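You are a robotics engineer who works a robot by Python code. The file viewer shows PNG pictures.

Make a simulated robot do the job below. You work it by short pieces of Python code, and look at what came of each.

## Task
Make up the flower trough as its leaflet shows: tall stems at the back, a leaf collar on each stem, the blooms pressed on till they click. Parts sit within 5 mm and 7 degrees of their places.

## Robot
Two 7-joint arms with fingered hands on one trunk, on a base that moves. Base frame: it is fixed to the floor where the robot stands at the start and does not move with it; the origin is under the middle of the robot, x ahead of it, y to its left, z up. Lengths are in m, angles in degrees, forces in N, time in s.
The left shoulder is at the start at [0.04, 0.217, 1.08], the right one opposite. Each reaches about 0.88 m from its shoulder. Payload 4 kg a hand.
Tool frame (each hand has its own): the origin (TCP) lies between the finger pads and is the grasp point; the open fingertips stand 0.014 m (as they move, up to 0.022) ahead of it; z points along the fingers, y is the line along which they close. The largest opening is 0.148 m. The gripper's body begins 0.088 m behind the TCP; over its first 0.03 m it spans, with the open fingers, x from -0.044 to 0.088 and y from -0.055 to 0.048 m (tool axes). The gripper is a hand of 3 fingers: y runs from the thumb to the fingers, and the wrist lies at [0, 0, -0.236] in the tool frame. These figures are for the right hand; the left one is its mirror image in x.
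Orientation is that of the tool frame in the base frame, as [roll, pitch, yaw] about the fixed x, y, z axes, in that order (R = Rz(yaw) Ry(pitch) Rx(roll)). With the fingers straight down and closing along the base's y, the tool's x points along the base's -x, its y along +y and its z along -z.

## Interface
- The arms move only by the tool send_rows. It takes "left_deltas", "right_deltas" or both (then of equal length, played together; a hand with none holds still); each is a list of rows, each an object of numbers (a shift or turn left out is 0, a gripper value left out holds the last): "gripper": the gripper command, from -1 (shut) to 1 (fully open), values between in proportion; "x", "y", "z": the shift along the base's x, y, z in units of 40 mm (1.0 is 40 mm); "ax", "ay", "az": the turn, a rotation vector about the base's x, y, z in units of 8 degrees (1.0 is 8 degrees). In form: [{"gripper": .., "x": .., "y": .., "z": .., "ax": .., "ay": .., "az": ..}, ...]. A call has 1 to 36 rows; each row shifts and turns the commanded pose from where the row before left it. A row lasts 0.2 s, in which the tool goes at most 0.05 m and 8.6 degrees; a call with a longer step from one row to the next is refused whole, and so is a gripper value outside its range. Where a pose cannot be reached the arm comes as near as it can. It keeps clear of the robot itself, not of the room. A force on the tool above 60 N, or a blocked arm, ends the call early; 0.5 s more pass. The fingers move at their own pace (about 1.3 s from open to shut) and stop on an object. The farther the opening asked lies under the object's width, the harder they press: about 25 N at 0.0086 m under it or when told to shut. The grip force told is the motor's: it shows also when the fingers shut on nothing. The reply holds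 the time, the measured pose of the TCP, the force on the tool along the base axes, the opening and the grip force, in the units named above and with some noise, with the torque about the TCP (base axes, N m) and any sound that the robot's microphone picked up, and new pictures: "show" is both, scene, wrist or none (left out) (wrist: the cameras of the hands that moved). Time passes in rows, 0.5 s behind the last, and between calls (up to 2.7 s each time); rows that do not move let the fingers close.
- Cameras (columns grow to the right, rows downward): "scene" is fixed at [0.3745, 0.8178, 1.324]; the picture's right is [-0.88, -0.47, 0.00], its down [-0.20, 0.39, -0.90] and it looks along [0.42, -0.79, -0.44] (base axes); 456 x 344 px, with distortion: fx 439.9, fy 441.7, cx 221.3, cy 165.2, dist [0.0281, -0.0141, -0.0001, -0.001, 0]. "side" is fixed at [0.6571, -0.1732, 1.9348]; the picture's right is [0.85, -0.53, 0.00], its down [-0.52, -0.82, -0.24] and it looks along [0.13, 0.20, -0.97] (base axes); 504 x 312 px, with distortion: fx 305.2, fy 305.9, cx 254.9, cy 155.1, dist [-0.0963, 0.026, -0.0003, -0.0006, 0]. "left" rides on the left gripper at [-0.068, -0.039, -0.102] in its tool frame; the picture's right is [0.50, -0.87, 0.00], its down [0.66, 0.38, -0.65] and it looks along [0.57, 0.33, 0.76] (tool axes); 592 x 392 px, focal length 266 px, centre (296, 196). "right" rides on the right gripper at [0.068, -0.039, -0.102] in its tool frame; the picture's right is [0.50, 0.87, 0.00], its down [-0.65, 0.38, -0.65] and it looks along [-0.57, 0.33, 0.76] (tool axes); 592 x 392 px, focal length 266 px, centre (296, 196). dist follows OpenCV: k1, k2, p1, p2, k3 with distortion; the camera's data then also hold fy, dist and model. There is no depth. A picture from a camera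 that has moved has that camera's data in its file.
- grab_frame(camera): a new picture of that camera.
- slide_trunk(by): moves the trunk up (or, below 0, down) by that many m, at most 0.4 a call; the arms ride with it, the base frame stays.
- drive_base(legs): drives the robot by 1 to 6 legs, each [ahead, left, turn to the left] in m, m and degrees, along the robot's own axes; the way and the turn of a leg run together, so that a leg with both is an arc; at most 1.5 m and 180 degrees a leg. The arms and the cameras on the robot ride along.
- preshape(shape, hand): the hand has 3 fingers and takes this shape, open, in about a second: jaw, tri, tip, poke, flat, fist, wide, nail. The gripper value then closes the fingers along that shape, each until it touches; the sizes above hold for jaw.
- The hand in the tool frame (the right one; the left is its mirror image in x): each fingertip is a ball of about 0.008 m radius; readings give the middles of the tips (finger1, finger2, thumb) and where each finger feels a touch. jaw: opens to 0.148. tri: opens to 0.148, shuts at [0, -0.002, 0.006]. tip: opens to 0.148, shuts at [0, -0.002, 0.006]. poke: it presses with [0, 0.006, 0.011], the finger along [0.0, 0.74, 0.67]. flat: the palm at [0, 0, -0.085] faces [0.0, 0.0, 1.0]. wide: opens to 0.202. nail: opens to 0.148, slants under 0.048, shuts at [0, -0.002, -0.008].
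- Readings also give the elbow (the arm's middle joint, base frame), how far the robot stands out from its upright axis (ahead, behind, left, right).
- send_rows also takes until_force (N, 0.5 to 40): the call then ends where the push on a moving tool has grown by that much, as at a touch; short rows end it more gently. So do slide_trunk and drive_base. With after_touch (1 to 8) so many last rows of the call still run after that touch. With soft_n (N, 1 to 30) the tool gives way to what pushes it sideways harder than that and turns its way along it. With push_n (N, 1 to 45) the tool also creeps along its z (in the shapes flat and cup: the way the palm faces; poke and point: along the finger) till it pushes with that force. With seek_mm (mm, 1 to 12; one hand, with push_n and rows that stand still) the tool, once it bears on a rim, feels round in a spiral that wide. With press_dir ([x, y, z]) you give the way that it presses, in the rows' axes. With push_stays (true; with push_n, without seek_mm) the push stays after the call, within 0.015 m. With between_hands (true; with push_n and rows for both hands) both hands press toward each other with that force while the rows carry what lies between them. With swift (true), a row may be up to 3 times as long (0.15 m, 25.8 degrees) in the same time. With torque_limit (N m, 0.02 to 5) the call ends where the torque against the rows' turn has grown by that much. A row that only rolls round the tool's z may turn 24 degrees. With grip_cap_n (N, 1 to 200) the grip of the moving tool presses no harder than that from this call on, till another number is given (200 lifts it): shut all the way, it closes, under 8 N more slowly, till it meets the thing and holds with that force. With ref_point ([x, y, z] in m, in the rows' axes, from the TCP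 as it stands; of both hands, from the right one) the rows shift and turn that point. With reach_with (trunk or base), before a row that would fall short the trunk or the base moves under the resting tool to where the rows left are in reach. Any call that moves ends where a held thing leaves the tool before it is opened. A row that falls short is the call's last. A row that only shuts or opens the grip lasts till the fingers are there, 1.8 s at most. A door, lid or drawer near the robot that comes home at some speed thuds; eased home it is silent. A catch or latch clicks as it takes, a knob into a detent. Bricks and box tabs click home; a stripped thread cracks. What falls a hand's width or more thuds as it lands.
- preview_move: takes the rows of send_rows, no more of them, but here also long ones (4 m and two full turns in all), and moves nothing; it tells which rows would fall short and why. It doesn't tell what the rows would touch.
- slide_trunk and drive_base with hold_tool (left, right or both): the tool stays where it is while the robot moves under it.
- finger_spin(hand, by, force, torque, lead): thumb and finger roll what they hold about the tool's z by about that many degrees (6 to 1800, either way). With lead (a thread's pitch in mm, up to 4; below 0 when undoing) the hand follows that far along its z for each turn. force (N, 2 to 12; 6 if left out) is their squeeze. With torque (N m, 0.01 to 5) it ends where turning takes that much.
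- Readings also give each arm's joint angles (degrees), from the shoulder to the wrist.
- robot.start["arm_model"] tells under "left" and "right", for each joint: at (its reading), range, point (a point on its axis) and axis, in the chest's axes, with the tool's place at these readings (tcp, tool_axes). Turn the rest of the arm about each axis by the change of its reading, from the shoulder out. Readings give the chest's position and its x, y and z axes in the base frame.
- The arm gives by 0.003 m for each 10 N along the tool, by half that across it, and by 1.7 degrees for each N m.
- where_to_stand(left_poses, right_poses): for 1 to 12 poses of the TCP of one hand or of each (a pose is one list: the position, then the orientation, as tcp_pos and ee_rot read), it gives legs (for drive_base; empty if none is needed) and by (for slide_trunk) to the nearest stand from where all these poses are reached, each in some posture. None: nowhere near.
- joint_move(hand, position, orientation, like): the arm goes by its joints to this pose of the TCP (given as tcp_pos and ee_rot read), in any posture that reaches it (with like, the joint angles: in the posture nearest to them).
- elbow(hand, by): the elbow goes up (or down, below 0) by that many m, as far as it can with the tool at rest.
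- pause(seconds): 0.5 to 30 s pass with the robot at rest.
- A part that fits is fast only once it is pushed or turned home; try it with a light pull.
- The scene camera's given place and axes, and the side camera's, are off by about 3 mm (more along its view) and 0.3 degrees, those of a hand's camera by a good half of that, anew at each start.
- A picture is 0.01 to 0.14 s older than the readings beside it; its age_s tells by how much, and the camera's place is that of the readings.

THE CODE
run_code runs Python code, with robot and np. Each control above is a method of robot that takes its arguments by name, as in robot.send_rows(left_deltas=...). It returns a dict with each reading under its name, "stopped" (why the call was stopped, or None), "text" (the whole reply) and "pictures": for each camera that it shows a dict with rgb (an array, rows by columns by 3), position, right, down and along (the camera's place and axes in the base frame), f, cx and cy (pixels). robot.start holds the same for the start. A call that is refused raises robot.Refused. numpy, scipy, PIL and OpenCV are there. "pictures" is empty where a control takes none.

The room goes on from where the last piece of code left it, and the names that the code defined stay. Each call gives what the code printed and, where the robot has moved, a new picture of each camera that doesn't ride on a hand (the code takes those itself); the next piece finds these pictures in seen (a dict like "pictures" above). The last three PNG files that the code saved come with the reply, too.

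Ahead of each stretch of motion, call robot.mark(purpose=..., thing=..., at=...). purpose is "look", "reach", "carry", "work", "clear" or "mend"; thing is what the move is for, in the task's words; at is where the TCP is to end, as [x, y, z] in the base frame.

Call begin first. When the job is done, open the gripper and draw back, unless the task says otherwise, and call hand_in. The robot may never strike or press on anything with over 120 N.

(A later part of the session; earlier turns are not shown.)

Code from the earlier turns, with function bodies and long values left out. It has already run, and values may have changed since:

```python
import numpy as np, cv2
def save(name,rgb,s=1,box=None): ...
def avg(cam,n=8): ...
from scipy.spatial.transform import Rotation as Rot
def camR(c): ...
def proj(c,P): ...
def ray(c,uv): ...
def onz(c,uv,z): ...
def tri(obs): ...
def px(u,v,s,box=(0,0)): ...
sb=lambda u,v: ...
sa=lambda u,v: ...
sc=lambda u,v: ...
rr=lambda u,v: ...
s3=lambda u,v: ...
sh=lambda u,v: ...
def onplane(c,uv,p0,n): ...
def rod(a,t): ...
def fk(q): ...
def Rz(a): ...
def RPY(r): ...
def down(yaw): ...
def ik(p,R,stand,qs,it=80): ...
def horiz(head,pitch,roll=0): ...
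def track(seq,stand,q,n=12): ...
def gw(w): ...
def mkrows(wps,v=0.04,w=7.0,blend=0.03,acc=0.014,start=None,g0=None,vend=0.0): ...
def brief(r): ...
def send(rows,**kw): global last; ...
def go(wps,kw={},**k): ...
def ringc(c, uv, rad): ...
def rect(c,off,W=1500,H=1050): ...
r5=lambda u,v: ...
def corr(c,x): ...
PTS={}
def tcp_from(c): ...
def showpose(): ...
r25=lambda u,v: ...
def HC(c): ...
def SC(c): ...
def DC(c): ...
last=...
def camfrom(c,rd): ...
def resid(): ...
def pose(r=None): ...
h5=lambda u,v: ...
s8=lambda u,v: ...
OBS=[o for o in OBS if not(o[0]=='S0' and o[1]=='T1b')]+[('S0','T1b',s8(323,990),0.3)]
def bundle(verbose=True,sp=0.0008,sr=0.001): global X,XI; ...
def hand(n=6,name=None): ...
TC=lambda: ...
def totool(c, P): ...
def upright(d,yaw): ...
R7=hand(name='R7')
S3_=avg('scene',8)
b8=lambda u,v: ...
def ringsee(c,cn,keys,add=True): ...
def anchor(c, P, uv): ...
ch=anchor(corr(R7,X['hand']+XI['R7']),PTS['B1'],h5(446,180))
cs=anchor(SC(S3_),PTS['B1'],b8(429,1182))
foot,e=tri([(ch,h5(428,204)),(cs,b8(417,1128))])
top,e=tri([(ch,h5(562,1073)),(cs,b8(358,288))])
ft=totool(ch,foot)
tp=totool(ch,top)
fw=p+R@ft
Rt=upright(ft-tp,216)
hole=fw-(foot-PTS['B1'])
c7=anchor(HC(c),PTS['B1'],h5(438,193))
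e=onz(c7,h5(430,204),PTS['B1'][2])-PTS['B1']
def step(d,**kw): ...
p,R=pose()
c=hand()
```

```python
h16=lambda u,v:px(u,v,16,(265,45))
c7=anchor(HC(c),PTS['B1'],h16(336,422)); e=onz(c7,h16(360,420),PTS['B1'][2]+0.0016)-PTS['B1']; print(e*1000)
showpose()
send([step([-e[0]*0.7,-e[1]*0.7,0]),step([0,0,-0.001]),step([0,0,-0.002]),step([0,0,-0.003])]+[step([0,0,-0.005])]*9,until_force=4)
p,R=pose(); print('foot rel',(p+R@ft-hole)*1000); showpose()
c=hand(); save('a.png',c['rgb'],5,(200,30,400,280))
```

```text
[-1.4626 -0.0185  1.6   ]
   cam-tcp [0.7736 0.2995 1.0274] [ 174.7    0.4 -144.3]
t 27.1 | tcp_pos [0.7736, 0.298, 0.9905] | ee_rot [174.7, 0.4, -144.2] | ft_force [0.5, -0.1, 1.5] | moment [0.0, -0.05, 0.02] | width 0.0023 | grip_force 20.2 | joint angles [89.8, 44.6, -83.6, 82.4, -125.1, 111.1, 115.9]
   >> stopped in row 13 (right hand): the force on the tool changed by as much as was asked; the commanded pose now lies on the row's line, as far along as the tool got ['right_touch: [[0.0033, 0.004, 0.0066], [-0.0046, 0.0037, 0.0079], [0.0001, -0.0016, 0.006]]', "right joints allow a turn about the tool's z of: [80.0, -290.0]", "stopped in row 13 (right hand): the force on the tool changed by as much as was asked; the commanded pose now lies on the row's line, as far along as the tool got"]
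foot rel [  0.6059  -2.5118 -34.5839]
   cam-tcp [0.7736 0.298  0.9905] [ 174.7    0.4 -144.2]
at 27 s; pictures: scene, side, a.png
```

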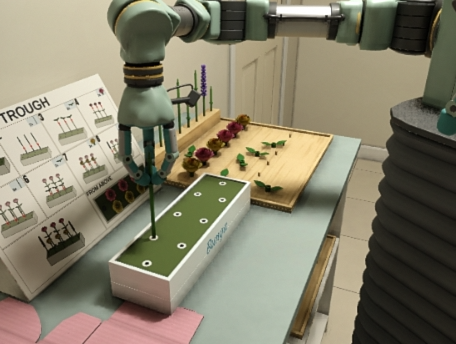

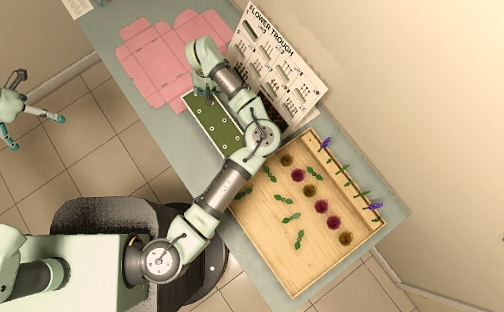

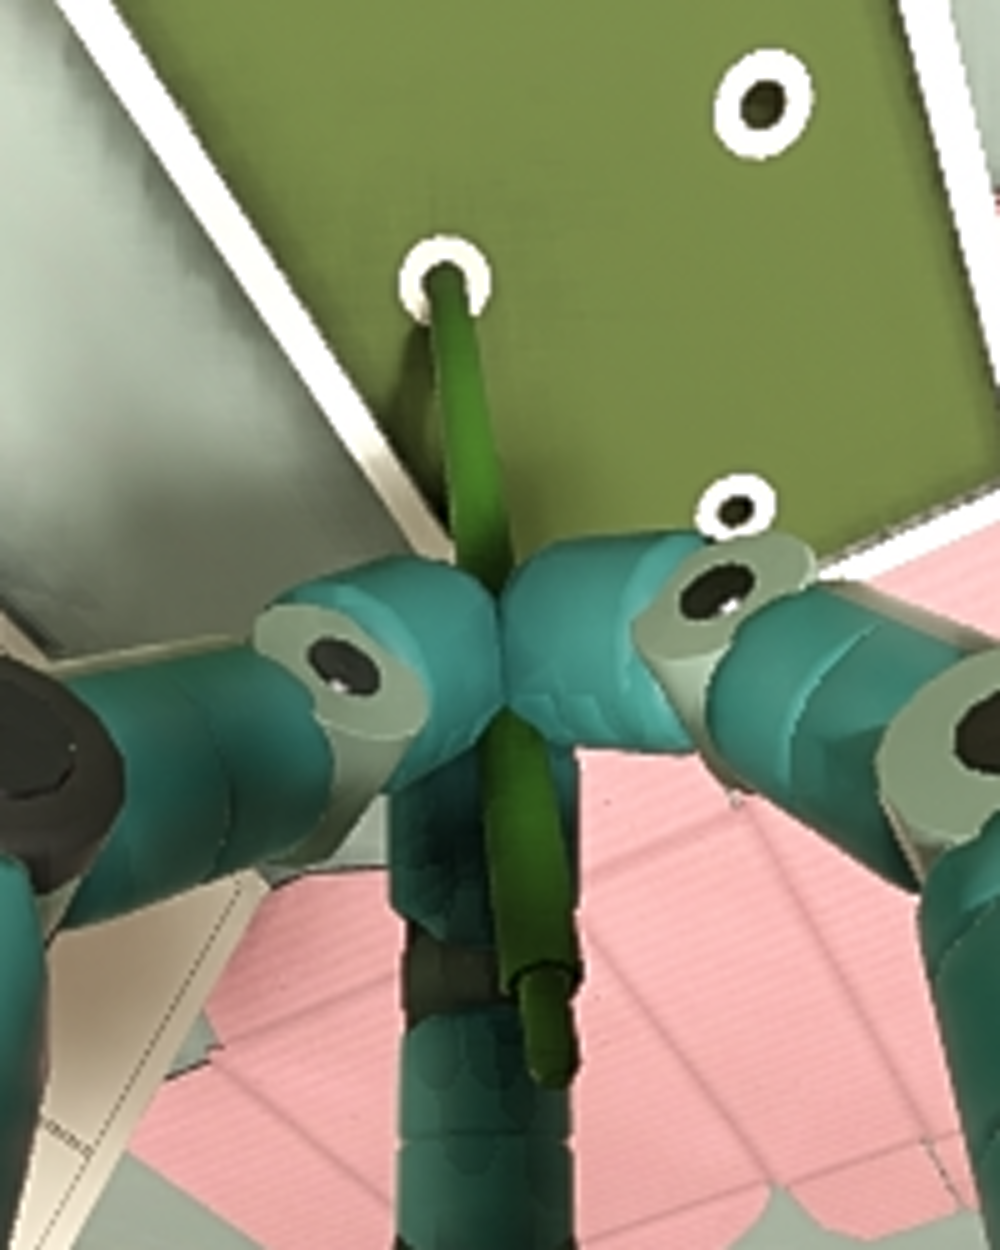

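```python
send([step([0,0,-0.0015])]*8,until_force=12)
p,R=pose(); print('foot rel',(p+R@ft-hole)*1000)
c=hand(); save('a.png',c['rgb'],5,(200,30,400,280))
S4_=avg('scene',8); save('b.png',S4_['rgb'],8,(100,90,230,280))
```

```text
t 29.0 | tcp_pos [0.7738, 0.3006, 0.9907] | ee_rot [174.3, 0.7, -144.2] | ft_force [1.2, -0.4, 2.3] | moment [-0.03, -0.02, 0.01] | width 0.0026 | grip_force 20.0 | joint angles [89.7, 44.7, -83.3, 82.5, -125.1, 110.9, 116.1]
   >> stopped in row 7 (right hand): the force on the tool changed by as much as was asked; the commanded pose now lies on the row's line, as far along as the tool got ['right_touch: [[0.0049, 0.0037, 0.0061], [-0.004, 0.0039, 0.0078], [-0.0006, -0.0009, 0.0058]]', "right joints allow a turn about the tool's z of: [80.0, -290.0]", "stopped in row 7 (right hand): the force on the tool changed by as much as was asked; the commanded pose now lies on the row's line, as far along as the tool got"]
foot rel [  0.8317   1.4774 -34.3504]
at 29 s; pictures: scene, side, a.png, b.png
```

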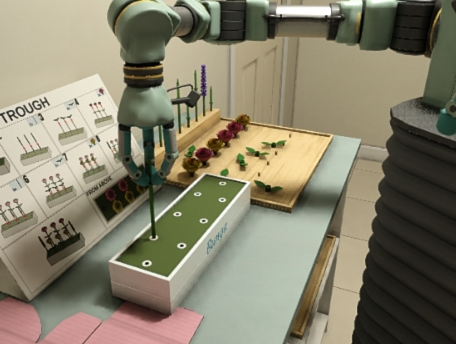

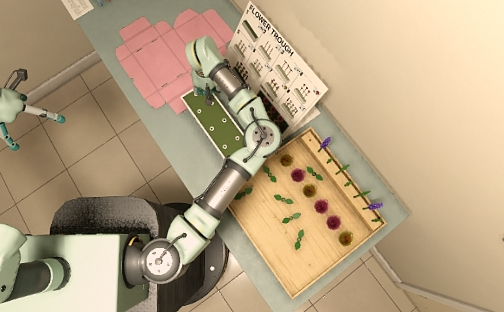

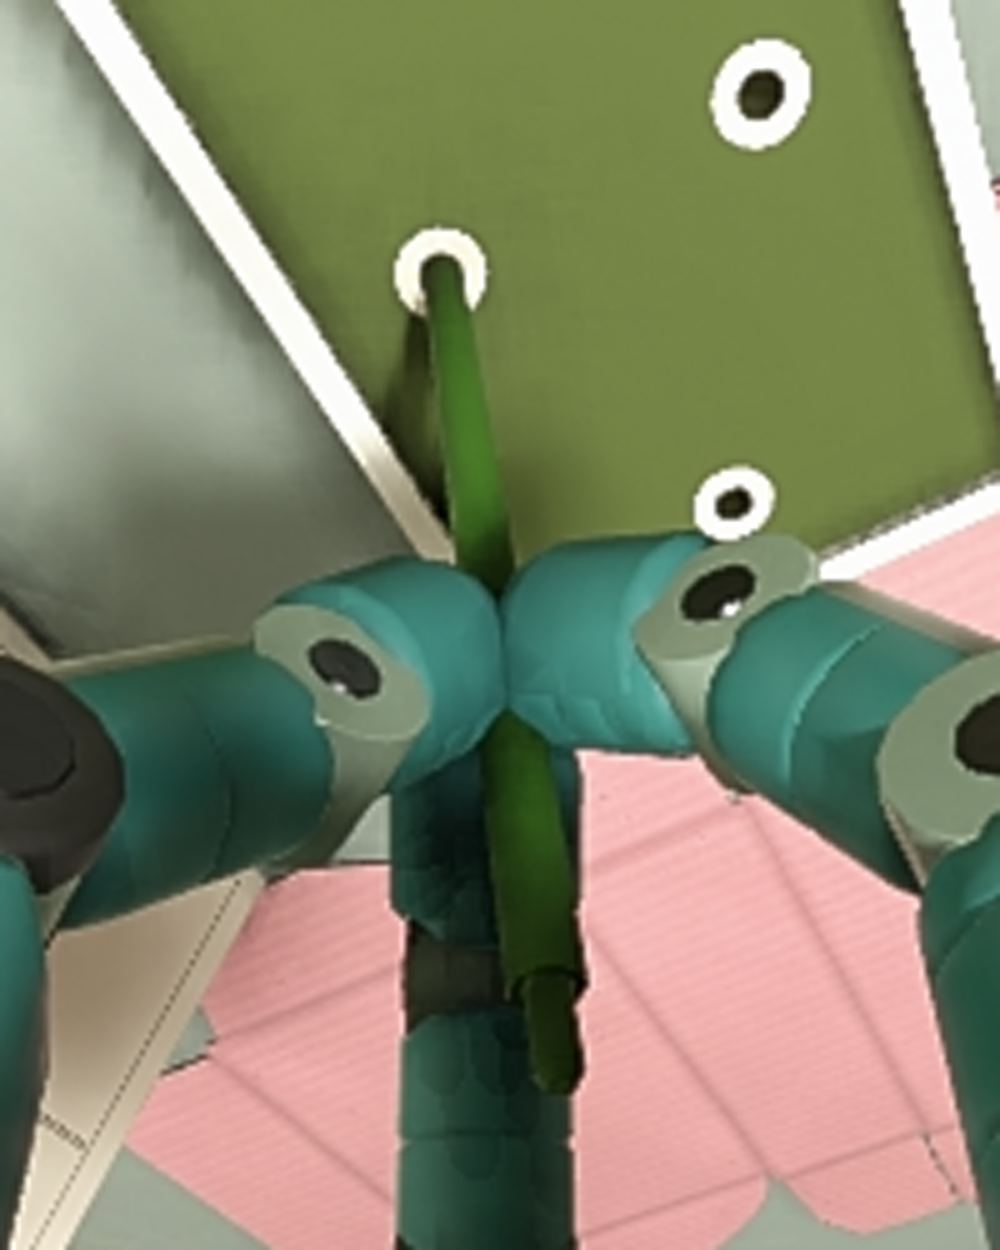

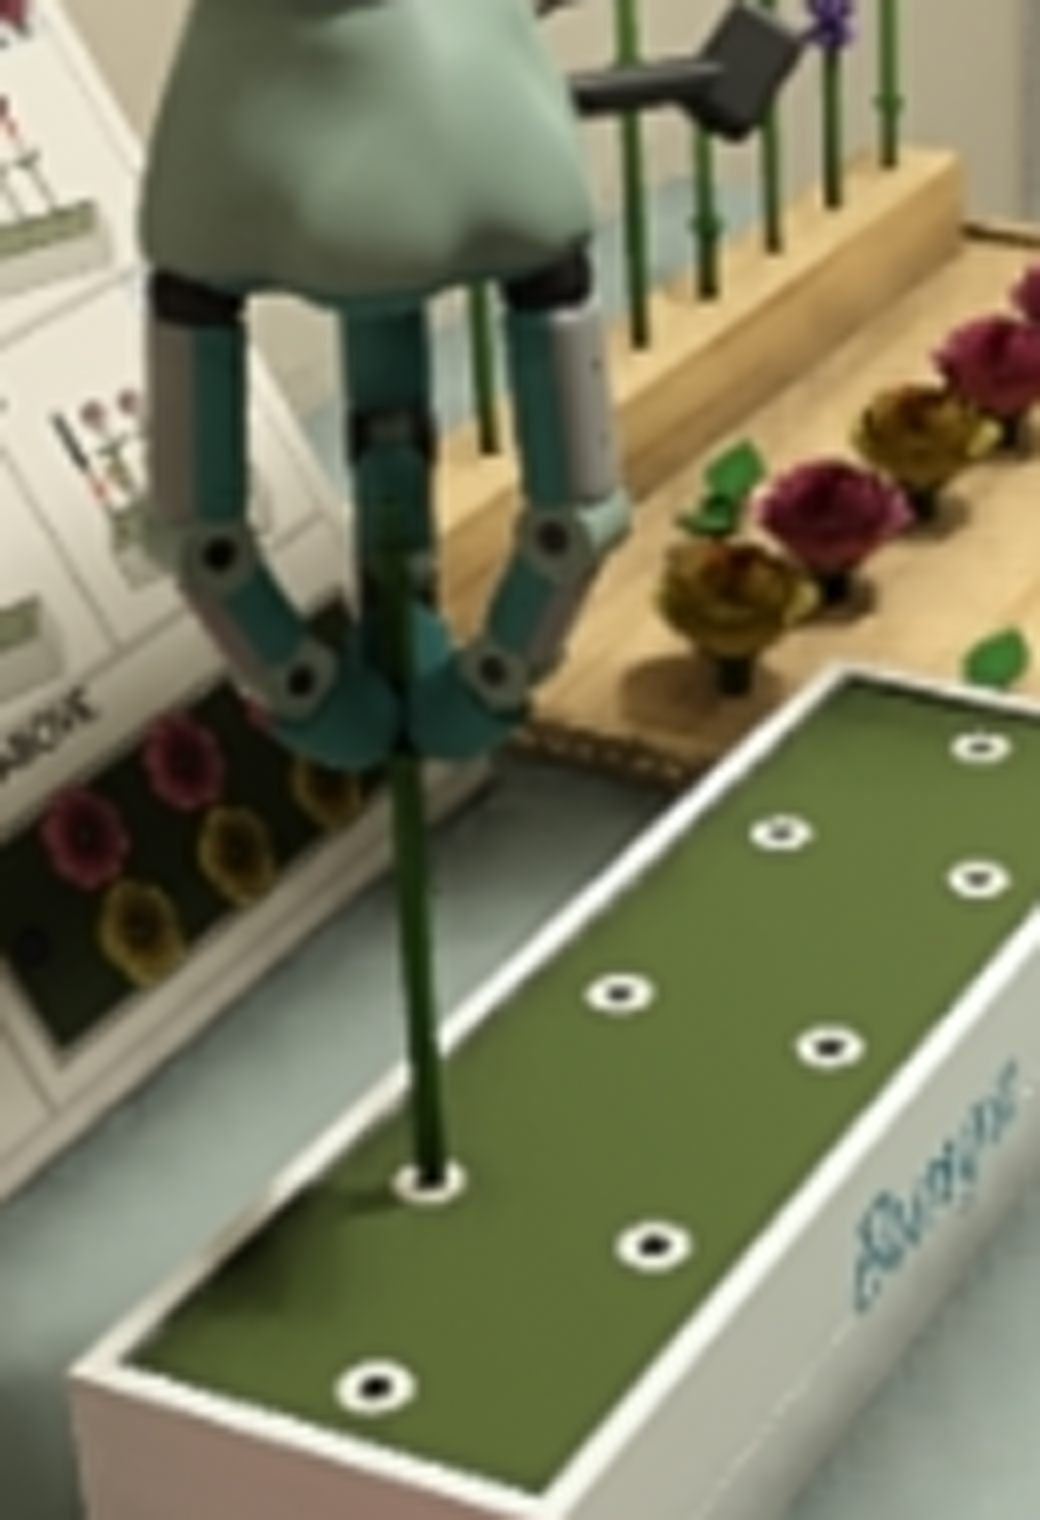

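```python
def hold(g,n=1): return [dict(gripper=g)]*n
p,R=pose()
robot.mark(purpose='clear',thing='tall stem',at=list(p+[0,0,0.07]))
send(hold(gw(0.024)))
robot.mark(purpose='reach',thing='tall stem',at=[1.0186,-0.169,0.969])
p,R=pose(); Rg=down(216); g=np.r_[PTS['T2t'][:2],0.969]-Rg@[0,0.0015,0]
go([(p+[0,0,0.075],None,gw(0.028)),([0.88,0.08,1.075],Rg,gw(0.03)),(g+[0,0,0.085],Rg,gw(0.03)),(g,Rg,gw(0.022),0.022)],blend=0.025)
c=hand(name='R8'); save('a.png',c['rgb'],2.5)
S5_=avg('scene',8); save('b.png',S5_['rgb'],6,(100,40,260,280))
print(g,proj(HC(c),[PTS['T2t'],PTS['T2b']])*2.5+.75)
```

```text
t 30.1 | tcp_pos [0.7741, 0.3, 0.9894] | ee_rot [174.6, 0.2, -144.3] | ft_force [0.6, -0.3, 0.5] | moment [-0.04, 0.02, -0.02] | width 0.0265 | grip_force 0.1 | joint angles [89.8, 44.3, -83.6, 81.9, -125.0, 111.2, 115.7]
   >> None ['right_mean force: [0.13, 0.0, 1.13]', "right joints allow a turn about the tool's z of: [80.0, -290.0]"]
t 35.0 | tcp_pos [1.0199, -0.1708, 0.9687] | ee_rot [-179.9, 0.1, -144.0] | ft_force [0.9, 0.7, 0.1] | moment [0.0, -0.02, -0.01] | width 0.0216 | grip_force 0.0 | joint angles [109.6, 93.2, -105.2, 66.8, -130.6, 114.3, 49.7]
   >> None ["right joints allow a turn about the tool's z of: [120.0, -220.0]"]
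[ 1.0195 -0.1699  0.969 ] [[752.9793 610.9236]
 [748.1455 236.1787]]
at 35 s; pictures: scene, side, a.png, b.png
```

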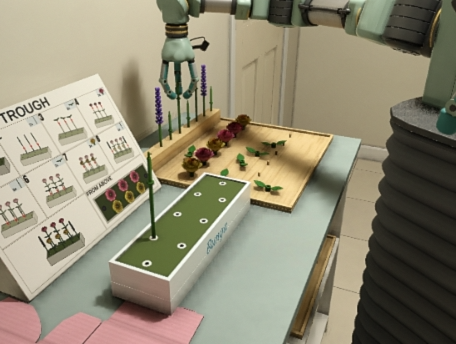

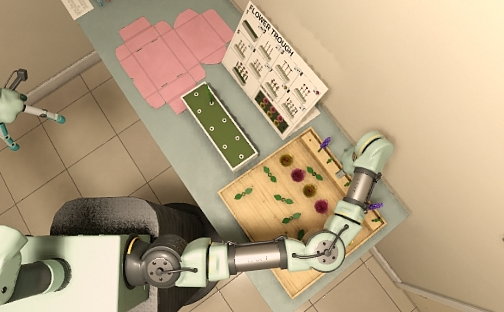

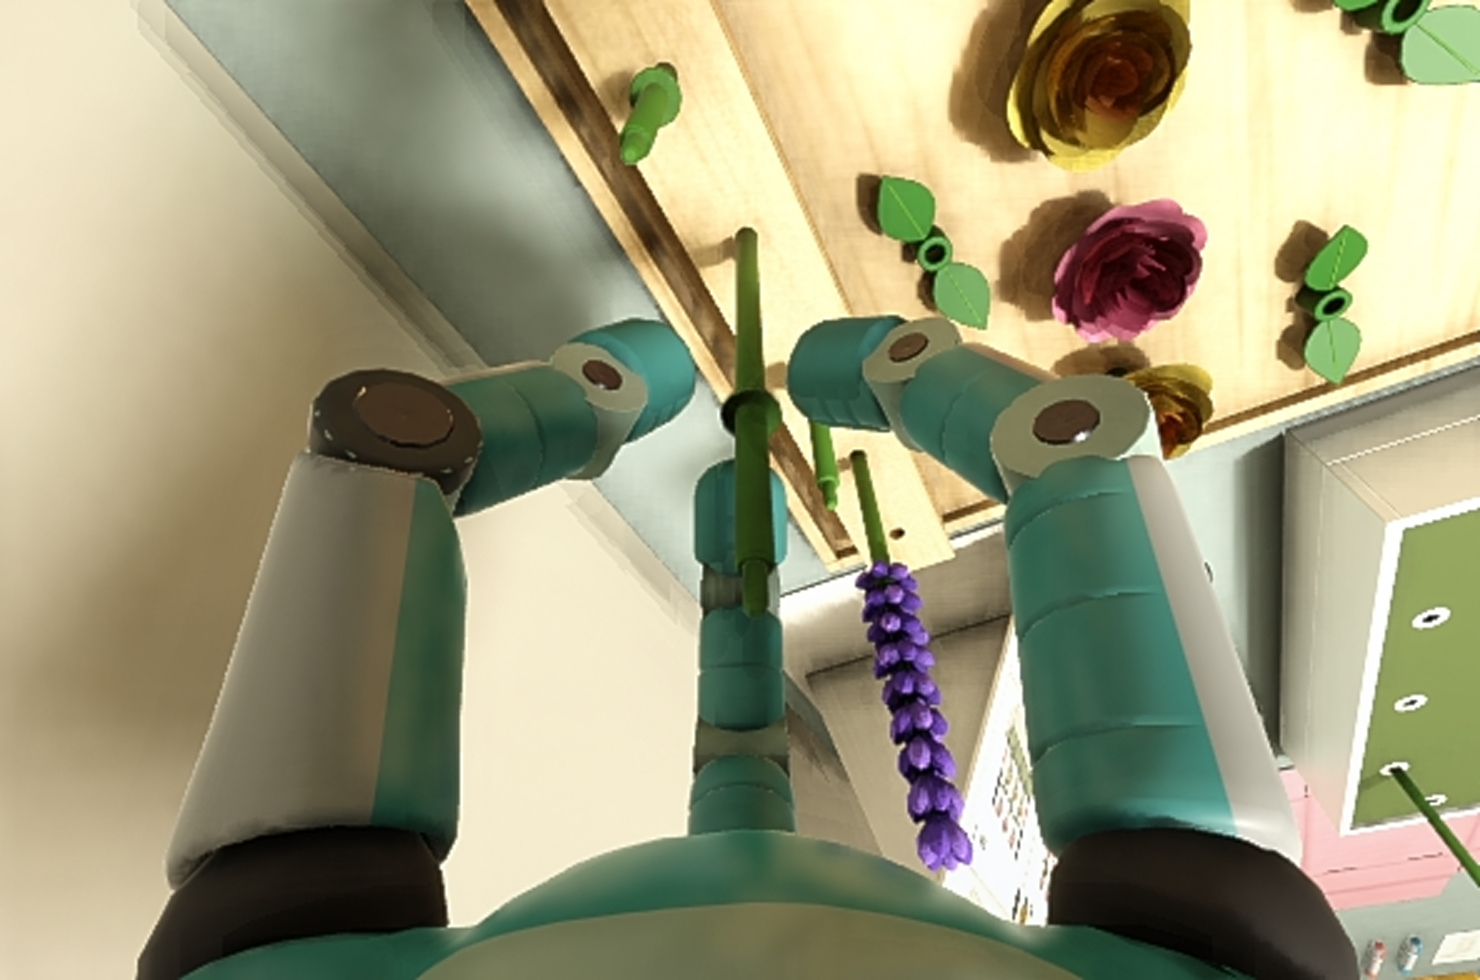

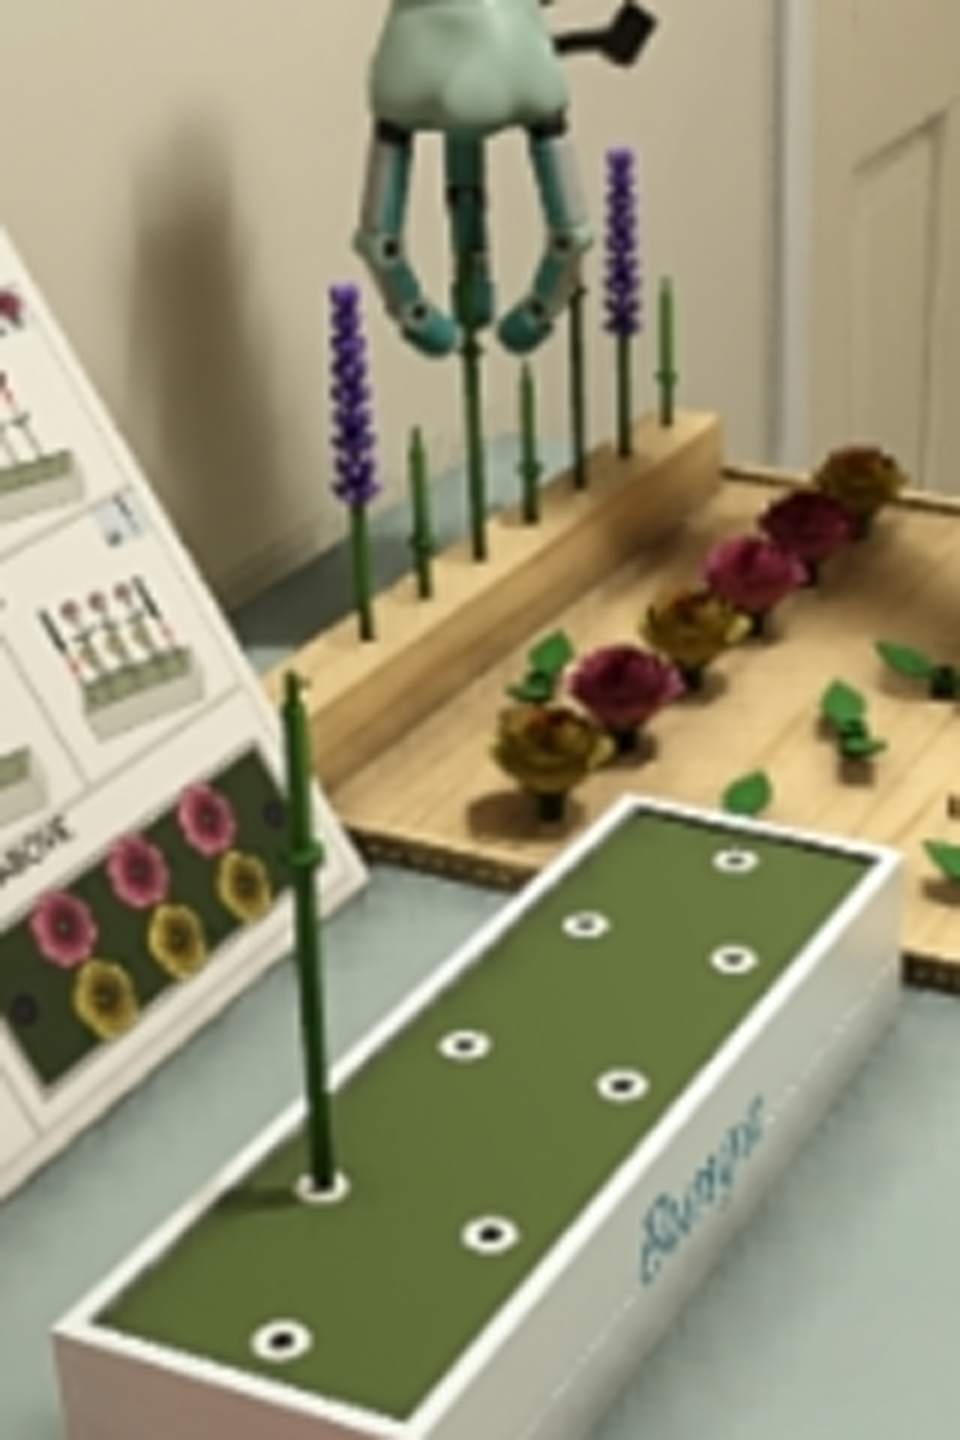

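```python
R8=c
OBS+=[('R8','T2t',r25(756,607),0.6),('R8','T2b',r25(746,238),0.5),('R8','C6',r25(934,253),0.3),('R8','C2',r25(1333,303),0.3),('R8','S2t',r25(628,157),0.5),('R8','S1t',r25(832,506),0.5),('R8','T1b',r25(897,534),0.3),('R8','V1b',r25(858,456),0.5),('R8','B3',ringc(R8,r25(1430,617),8),0.3),('R8','B2',ringc(R8,r25(1410,703),7),0.3)]
send(hold(-1,2),grip_cap_n=10); print(last['right_fingertips'])
robot.mark(purpose='carry',thing='tall stem',at=[0.778,0.218,0.99])
p,R=pose(); ft=np.array([0,-0.002,0.159]); Rt=down(216); tgt=PTS['B2']+[0,0,0.014]-Rt@ft
go([(p+[0,0,0.05],None,-1,0.018),(p+[-0.01,0.003,0.08],None,-1,0.03),([0.89,0.02,1.065],Rt,-1),(tgt+[0.004,-0.015,0.022],Rt,-1),(tgt,Rt,-1,0.012)],blend=0.02)
c=hand(name='R9'); save('a.png',c['rgb'],5,(200,30,400,280))
S6_=avg('scene',8); save('b.png',S6_['rgb'],8,(100,70,230,260))
```

```text
t 37.6 | tcp_pos [1.0196, -0.1704, 0.9684] | ee_rot [180.0, 0.1, -144.0] | ft_force [0.3, 0.0, -0.7] | moment [0.02, -0.01, -0.02] | width 0.0005 | grip_force 9.6 | joint angles [109.6, 93.3, -105.2, 66.9, -130.5, 114.2, 49.9]
   >> None ['right_mean force: [-0.18, 0.28, 0.04]', 'right_touch: [[0.0026, 0.0026, 0.0078], [-0.0041, 0.0037, 0.0079], [0.0001, -0.001, 0.0057]]', "right joints allow a turn about the tool's z of: [120.0, -220.0]"]
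[[0.0078, 0.0038, 0.0064], [-0.0095, 0.0048, 0.0063], [0.0, -0.0069, 0.0047]]
t 42.8 | tcp_pos [0.7749, 0.2182, 1.0392] | ee_rot [-179.9, 0.1, -144.0] | ft_force [0.7, 0.0, -0.3] | moment [-0.01, 0.01, 0.0] | width 0.0007 | grip_force 9.9 | joint angles [97.0, 53.5, -85.3, 95.9, -128.3, 124.0, 113.8]
   >> None ['right_touch: [[0.0033, 0.0033, 0.0062], [-0.0036, 0.0021, 0.0069], [-0.0021, -0.0008, 0.0048]]', "right joints allow a turn about the tool's z of: [80.0, -290.0]"]
at 43 s; pictures: scene, side, a.png, b.png
```

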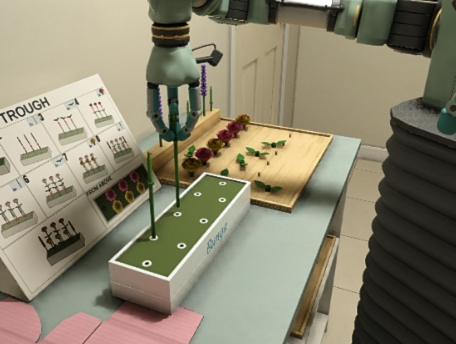

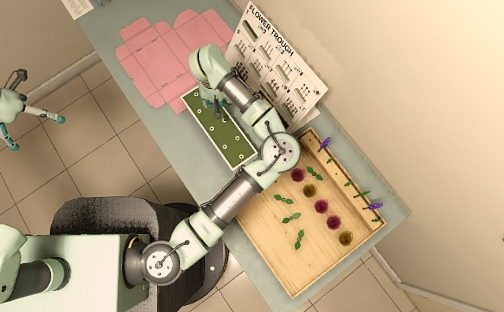

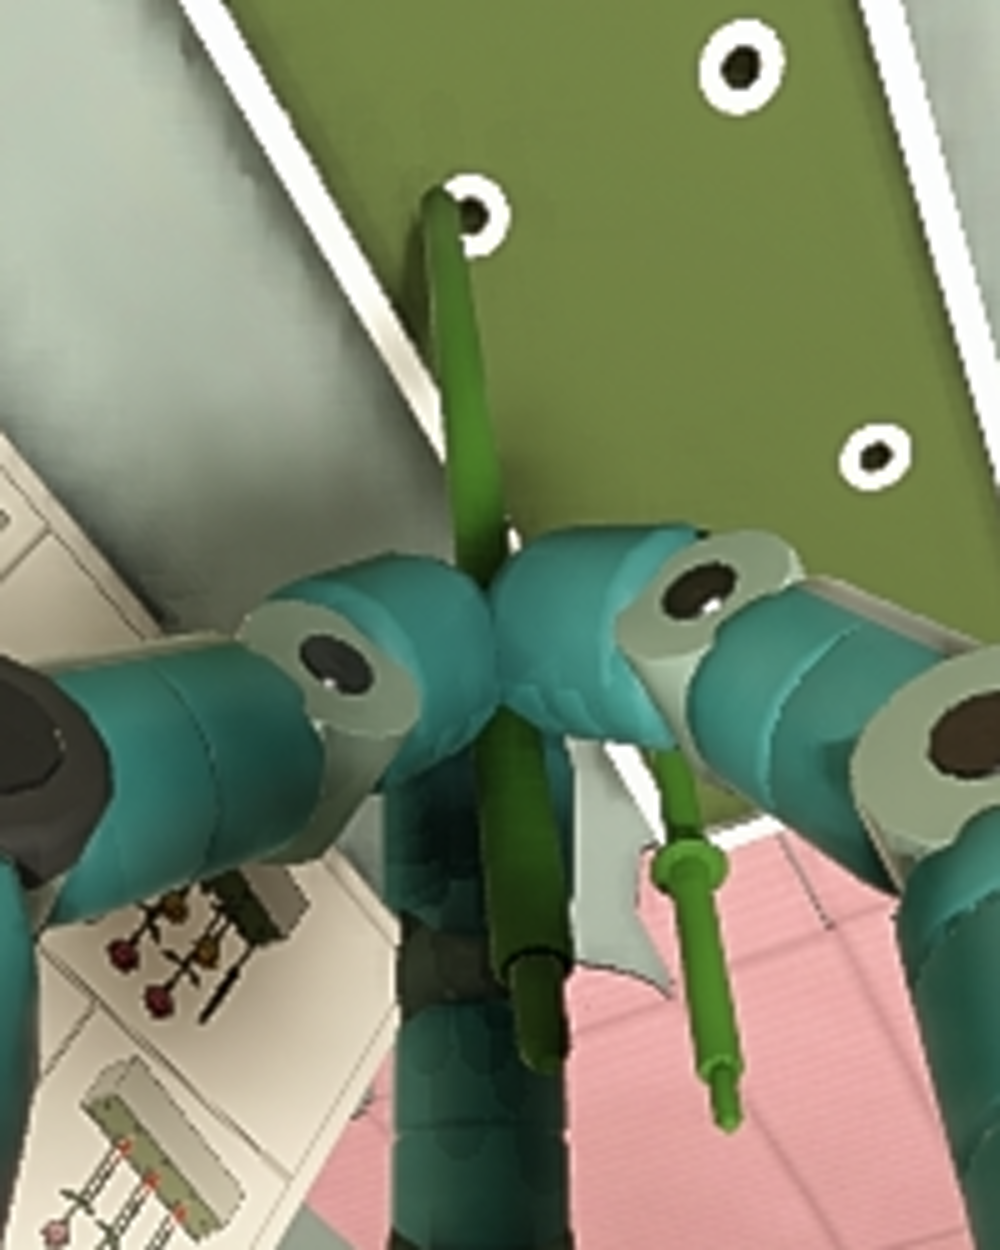

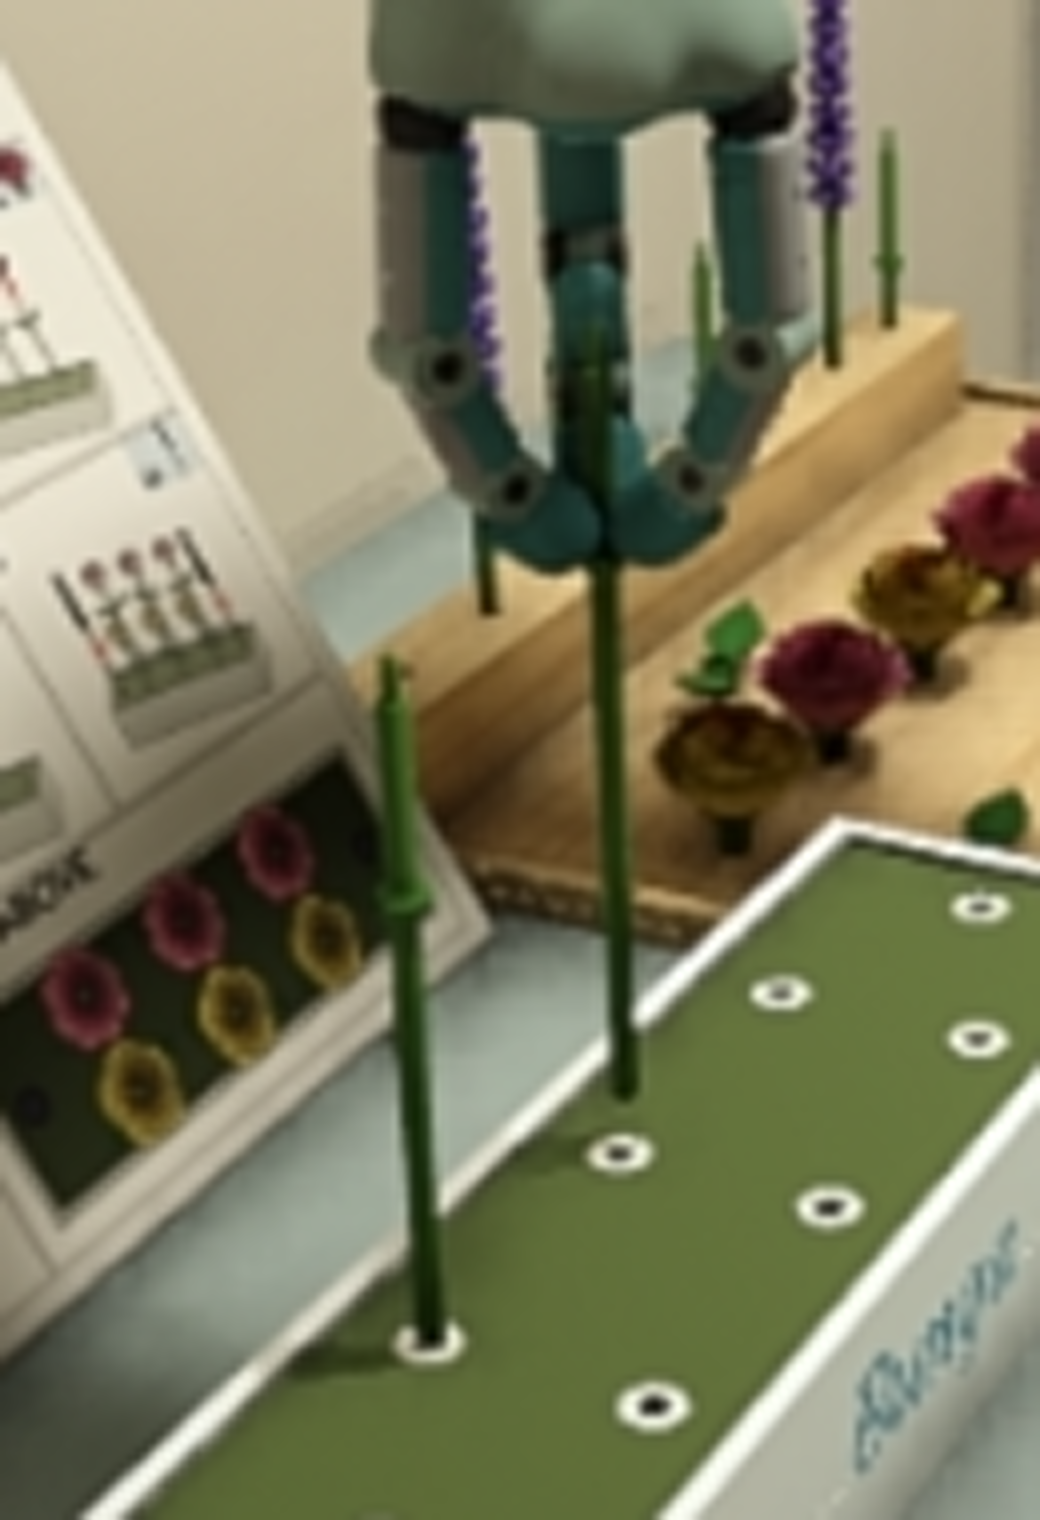

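```python
R9=c; b8=lambda u,v:px(u,v,8,(100,70))
OBS+=[('R9','B2',h5(470,215),0.3),('R9','F2',h5(742,66),0.3),('R9','F1',h5(876,456),0.3),('R9','A1t',h5(728,1120),0.4),('S0','A1t',b8(389,660),0.5),('R9','A1m',h5(689,866),0.4),('S0','A1m',b8(405,900),0.4)]
s=bundle(); print([(k,PTS[k]) for k in ['A1t','A1m','B1','B2','B3','T3t','C6','C2']])
ch=anchor(corr(R9,X['hand']+XI['R9']),PTS['B2'],h5(470,215)); cs=anchor(SC(S6_),PTS['B2'],b8(620,1153))
foot,e=tri([(ch,h5(440,203)),(cs,b8(626,1093))]); ft=totool(ch,foot); print((foot-PTS['B2'])*1000,e,ft)
top,e=tri([(ch,h5(542,1053)),(cs,b8(594,325))]); tp=totool(ch,top); print((top-PTS['B2'])*1000,e,tp)
p,R=pose(); hole=p+R@ft-(foot-PTS['B2']); Rt=upright(ft-tp,216)
go([(hole+[0,0,0.008]-Rt@ft,Rt,-1,0.006),(hole+[0,0,0.003]-Rt@ft,Rt,-1,0.004)],blend=0.002)
p,R=pose(); print('foot rel',(p+R@ft-hole)*1000)
c=hand(); save('a.png',c['rgb'],16,(265,45,315,100))
```

```text
cost 26.61335333542259 {'scene': array([ 0.0015,  0.0039, -0.0002,  0.0009, -0.0078,  0.0051]), 'side': array([ 0.0014,  0.0008, -0.0013,  0.0023, -0.0059,  0.0028]), 'hand': array([-0.0006,  0.0008, -0.0006, -0.0019, -0.0034,  0.0015])} sd hand [0.0003 0.0015 0.002  0.0016 0.0017 0.0014]
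{'R1': array([ 0.8, -0.4,  0.1]), 'R2': array([ 0.3, -0.1, -0.2]), 'R0': array([ 0.2,  0.5, -0.1]), 'R3': array([ 0.5, -0.4,  0.1]), 'R4': array([-0.4,  0.6, -0.2]), 'R6': array([-0.2, -0.2, -0.1]), 'R7': array([-0.9, -0.1,  0.4]), 'R8': array([ 0. ,  0. , -0.8]), 'R9': array([-0.2,  0.4,  1. ])}
[('A1t', array([0.7734, 0.2997, 1.0277])), ('A1m', array([0.7729, 0.301 , 0.974 ])), ('B1', array([0.7723, 0.3039, 0.8655])), ('B2', array([0.7776, 0.2187, 0.8654])), ('B3', array([0.7828, 0.1338, 0.8652])), ('T3t', array([ 1.0253, -0.272 ,  1.008 ])), ('C6', array([ 0.9592, -0.1228,  0.8181])), ('C2', array([ 0.8163, -0.0374,  0.8186]))]
[ 2.7301 -7.3272 12.1113] [ 0.0371 -0.0418 -0.1183 -0.0269] [ 0.0009 -0.0088  0.1613]
[ -5.7168   4.0588 209.5469] [-0.0544  0.0743  0.3178  0.244 ] [ 0.0006  0.005  -0.0361]
t 44.6 | tcp_pos [0.7803, 0.2183, 1.0298] | ee_rot [176.0, -0.1, -144.0] | ft_force [-0.5, -0.8, -1.0] | moment [-0.04, -0.02, -0.01] | width 0.0005 | grip_force 9.8 | joint angles [93.8, 56.0, -82.1, 96.1, -125.9, 119.8, 114.0]
   >> None ['right_touch: [[0.0028, 0.0027, 0.0059], [-0.0037, 0.0028, 0.007], [0.0003, -0.0012, 0.0055]]', "right joints allow a turn about the tool's z of: [80.0, -290.0]"]
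foot rel [0.8815 1.7909 2.4765]
at 45 s; pictures: scene, side, a.png
```

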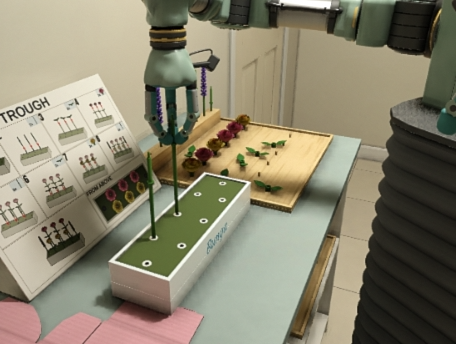

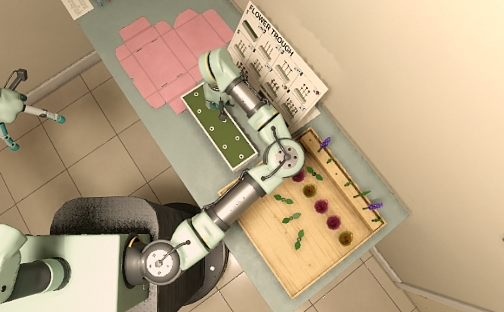

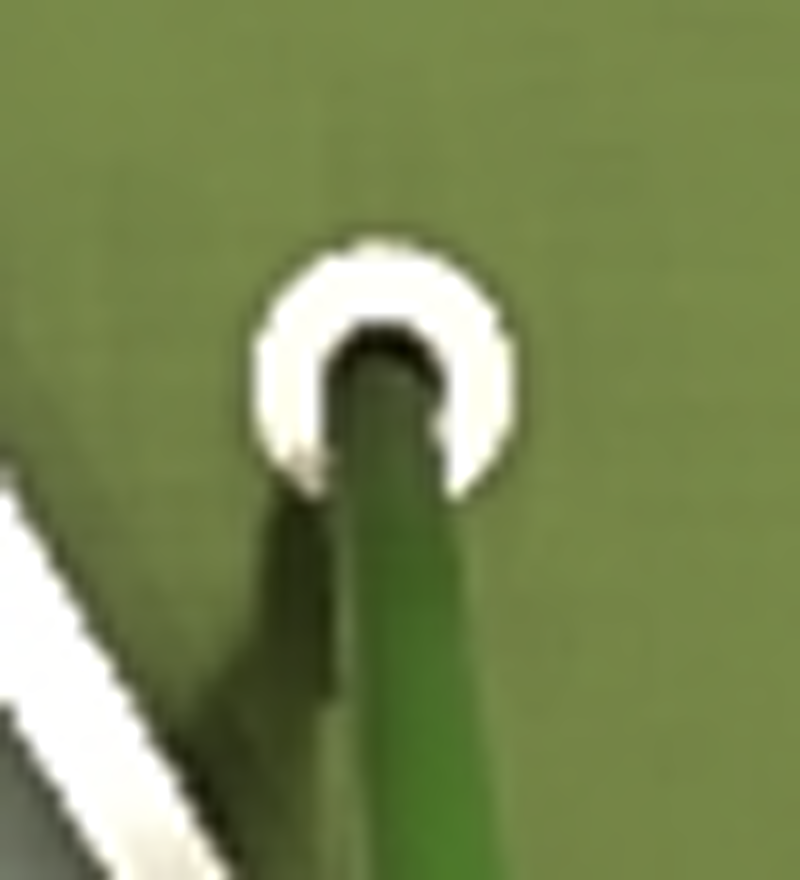

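```python
def footerr(c,k,uh,uf,h):
    cc=anchor(HC(c),PTS[k],uh); e=onz(cc,uf,PTS[k][2]+h)-PTS[k]; print('err',e*1000); return e
e=footerr(c,'B2',h16(385,382),h16(382,405),0.0025)
robot.mark(purpose='work',thing='tall stem',at=list(pose()[0]-[0,0,0.0375]))
def feed(e,depth=0.05,f=6,k=0.8):
    n=int(np.ceil((depth-0.006)/0.005))
    return send([step([-e[0]*k,-e[1]*k,-0.0005]),step([0,0,-0.002]),step([0,0,-0.0035])]+[step([0,0,-0.005])]*n,until_force=f)
feed(e)
p,R=pose(); print('foot rel',(p+R@ft-hole)*1000)
c=hand(); save('a.png',c['rgb'],5,(200,30,400,280))
```

```text
err [0.4666 0.3335 2.5   ]
t 47.5 | tcp_pos [0.7807, 0.2192, 0.9917] | ee_rot [176.0, -0.1, -144.0] | ft_force [0.5, -0.3, 1.2] | moment [0.03, 0.01, 0.02] | width 0.0021 | grip_force 9.9 | joint angles [88.3, 56.4, -81.2, 97.1, -126.5, 114.9, 116.6]
   >> stopped in row 12 (right hand): the force on the tool changed by as much as was asked; the commanded pose now lies on the row's line, as far along as the tool got ['right_touch: [[0.0034, 0.0026, 0.0072], [-0.0047, 0.0031, 0.0072], [-0.0004, -0.0017, 0.0053]]', "right joints allow a turn about the tool's z of: [80.0, -290.0]", "stopped in row 12 (right hand): the force on the tool changed by as much as was asked; the commanded pose now lies on the row's line, as far along as the tool got"]
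foot rel [  1.2815   2.6909 -35.6235]
at 48 s; pictures: scene, side, a.png
```

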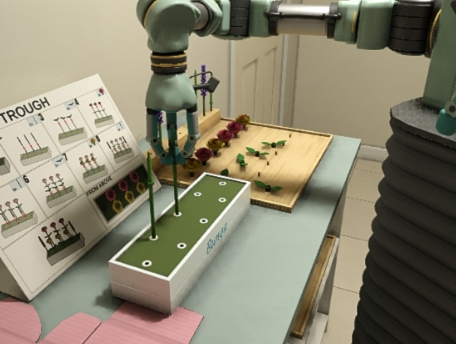

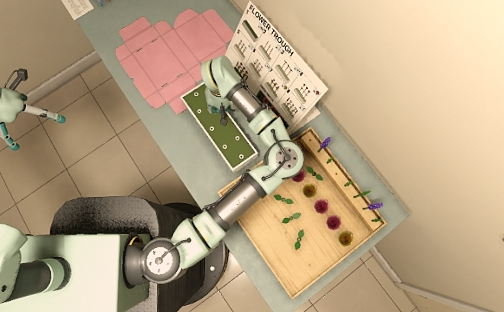

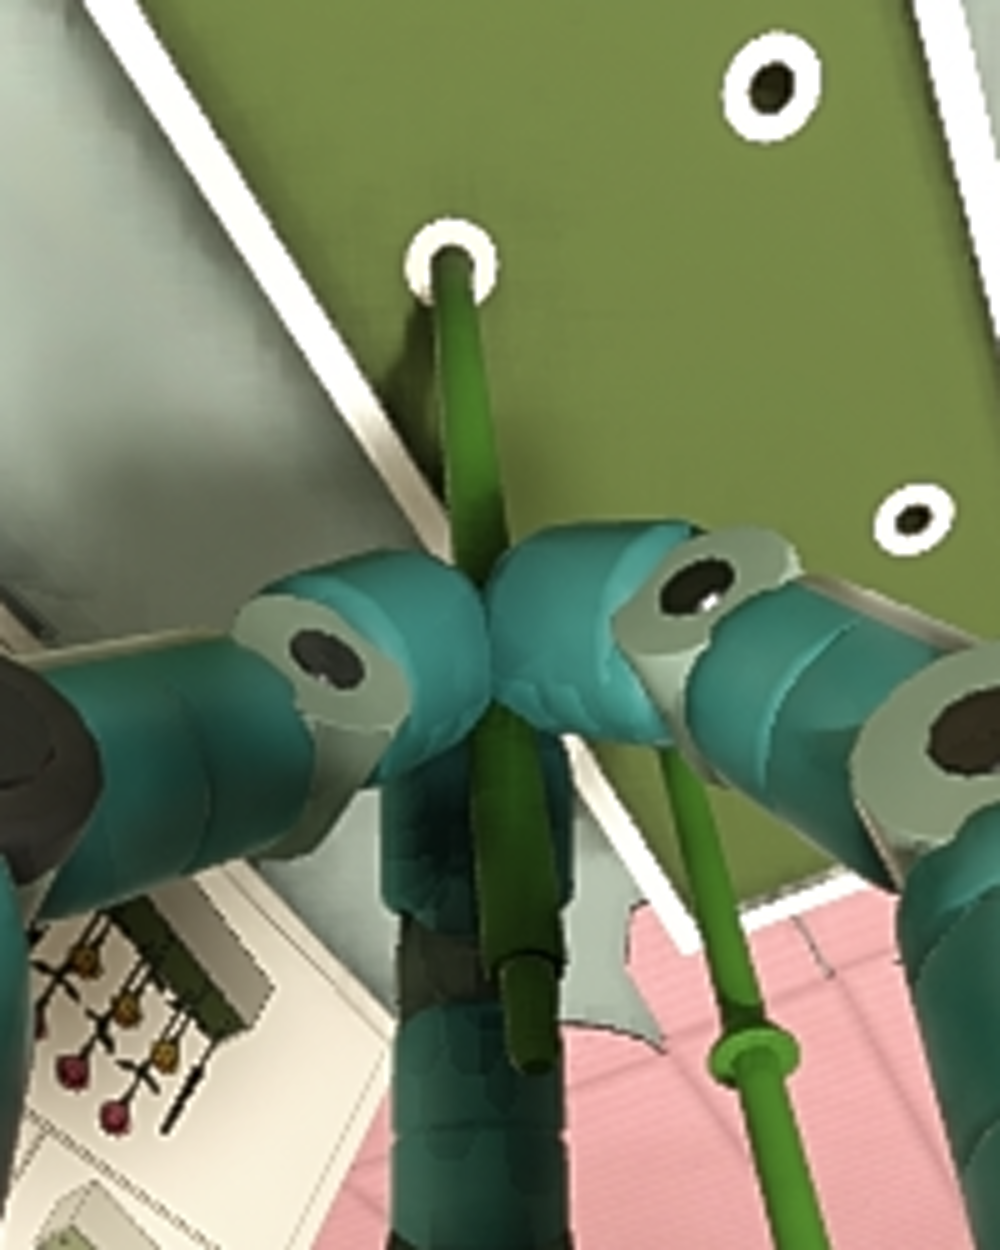

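```python
p,R=pose()
robot.mark(purpose='clear',thing='tall stem',at=list(p+[0,0,0.07]))
send(hold(gw(0.024)))
Rg=down(225); g=np.r_[PTS['T3t'][:2],0.969]-Rg@[0,0.0015,0]
robot.mark(purpose='reach',thing='tall stem',at=list(g))
p,R=pose()
go([(p+[0,0,0.075],None,gw(0.028)),([0.90,-0.03,1.07],Rg,gw(0.028)),(g+[0,0,0.08],Rg,gw(0.026)),(g,Rg,gw(0.02),0.022)],blend=0.025)
c=hand(name='R10'); save('a.png',c['rgb'],2.5)
print(g,proj(HC(c),[PTS['T3t'],PTS['T3b']])*2.5+.75)
```

```text
t 48.9 | tcp_pos [0.7803, 0.2174, 0.9911] | ee_rot [176.1, -0.1, -144.0] | ft_force [-0.1, -0.5, 0.1] | moment [0.02, 0.01, 0.0] | width 0.0224 | grip_force 0.0 | joint angles [88.2, 56.5, -81.2, 97.5, -126.5, 114.9, 116.9]
   >> None ['right_mean force: [-0.06, -0.01, 0.3]', "right joints allow a turn about the tool's z of: [80.0, -290.0]"]
t 54.5 | tcp_pos [1.0258, -0.273, 0.9705] | ee_rot [179.8, -0.1, -135.0] | ft_force [-0.2, 0.2, 0.5] | moment [-0.04, -0.04, 0.01] | width 0.0192 | grip_force 0.1 | joint angles [82.3, 98.7, -82.2, 56.5, -124.8, 110.6, 27.0]
   >> None ["right joints allow a turn about the tool's z of: [150.0, -200.0]"]
[ 1.0264 -0.273   0.969 ] [[746.4749 603.9738]
 [744.2247 231.5422]]
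at 54 s; pictures: scene, side, a.png
```

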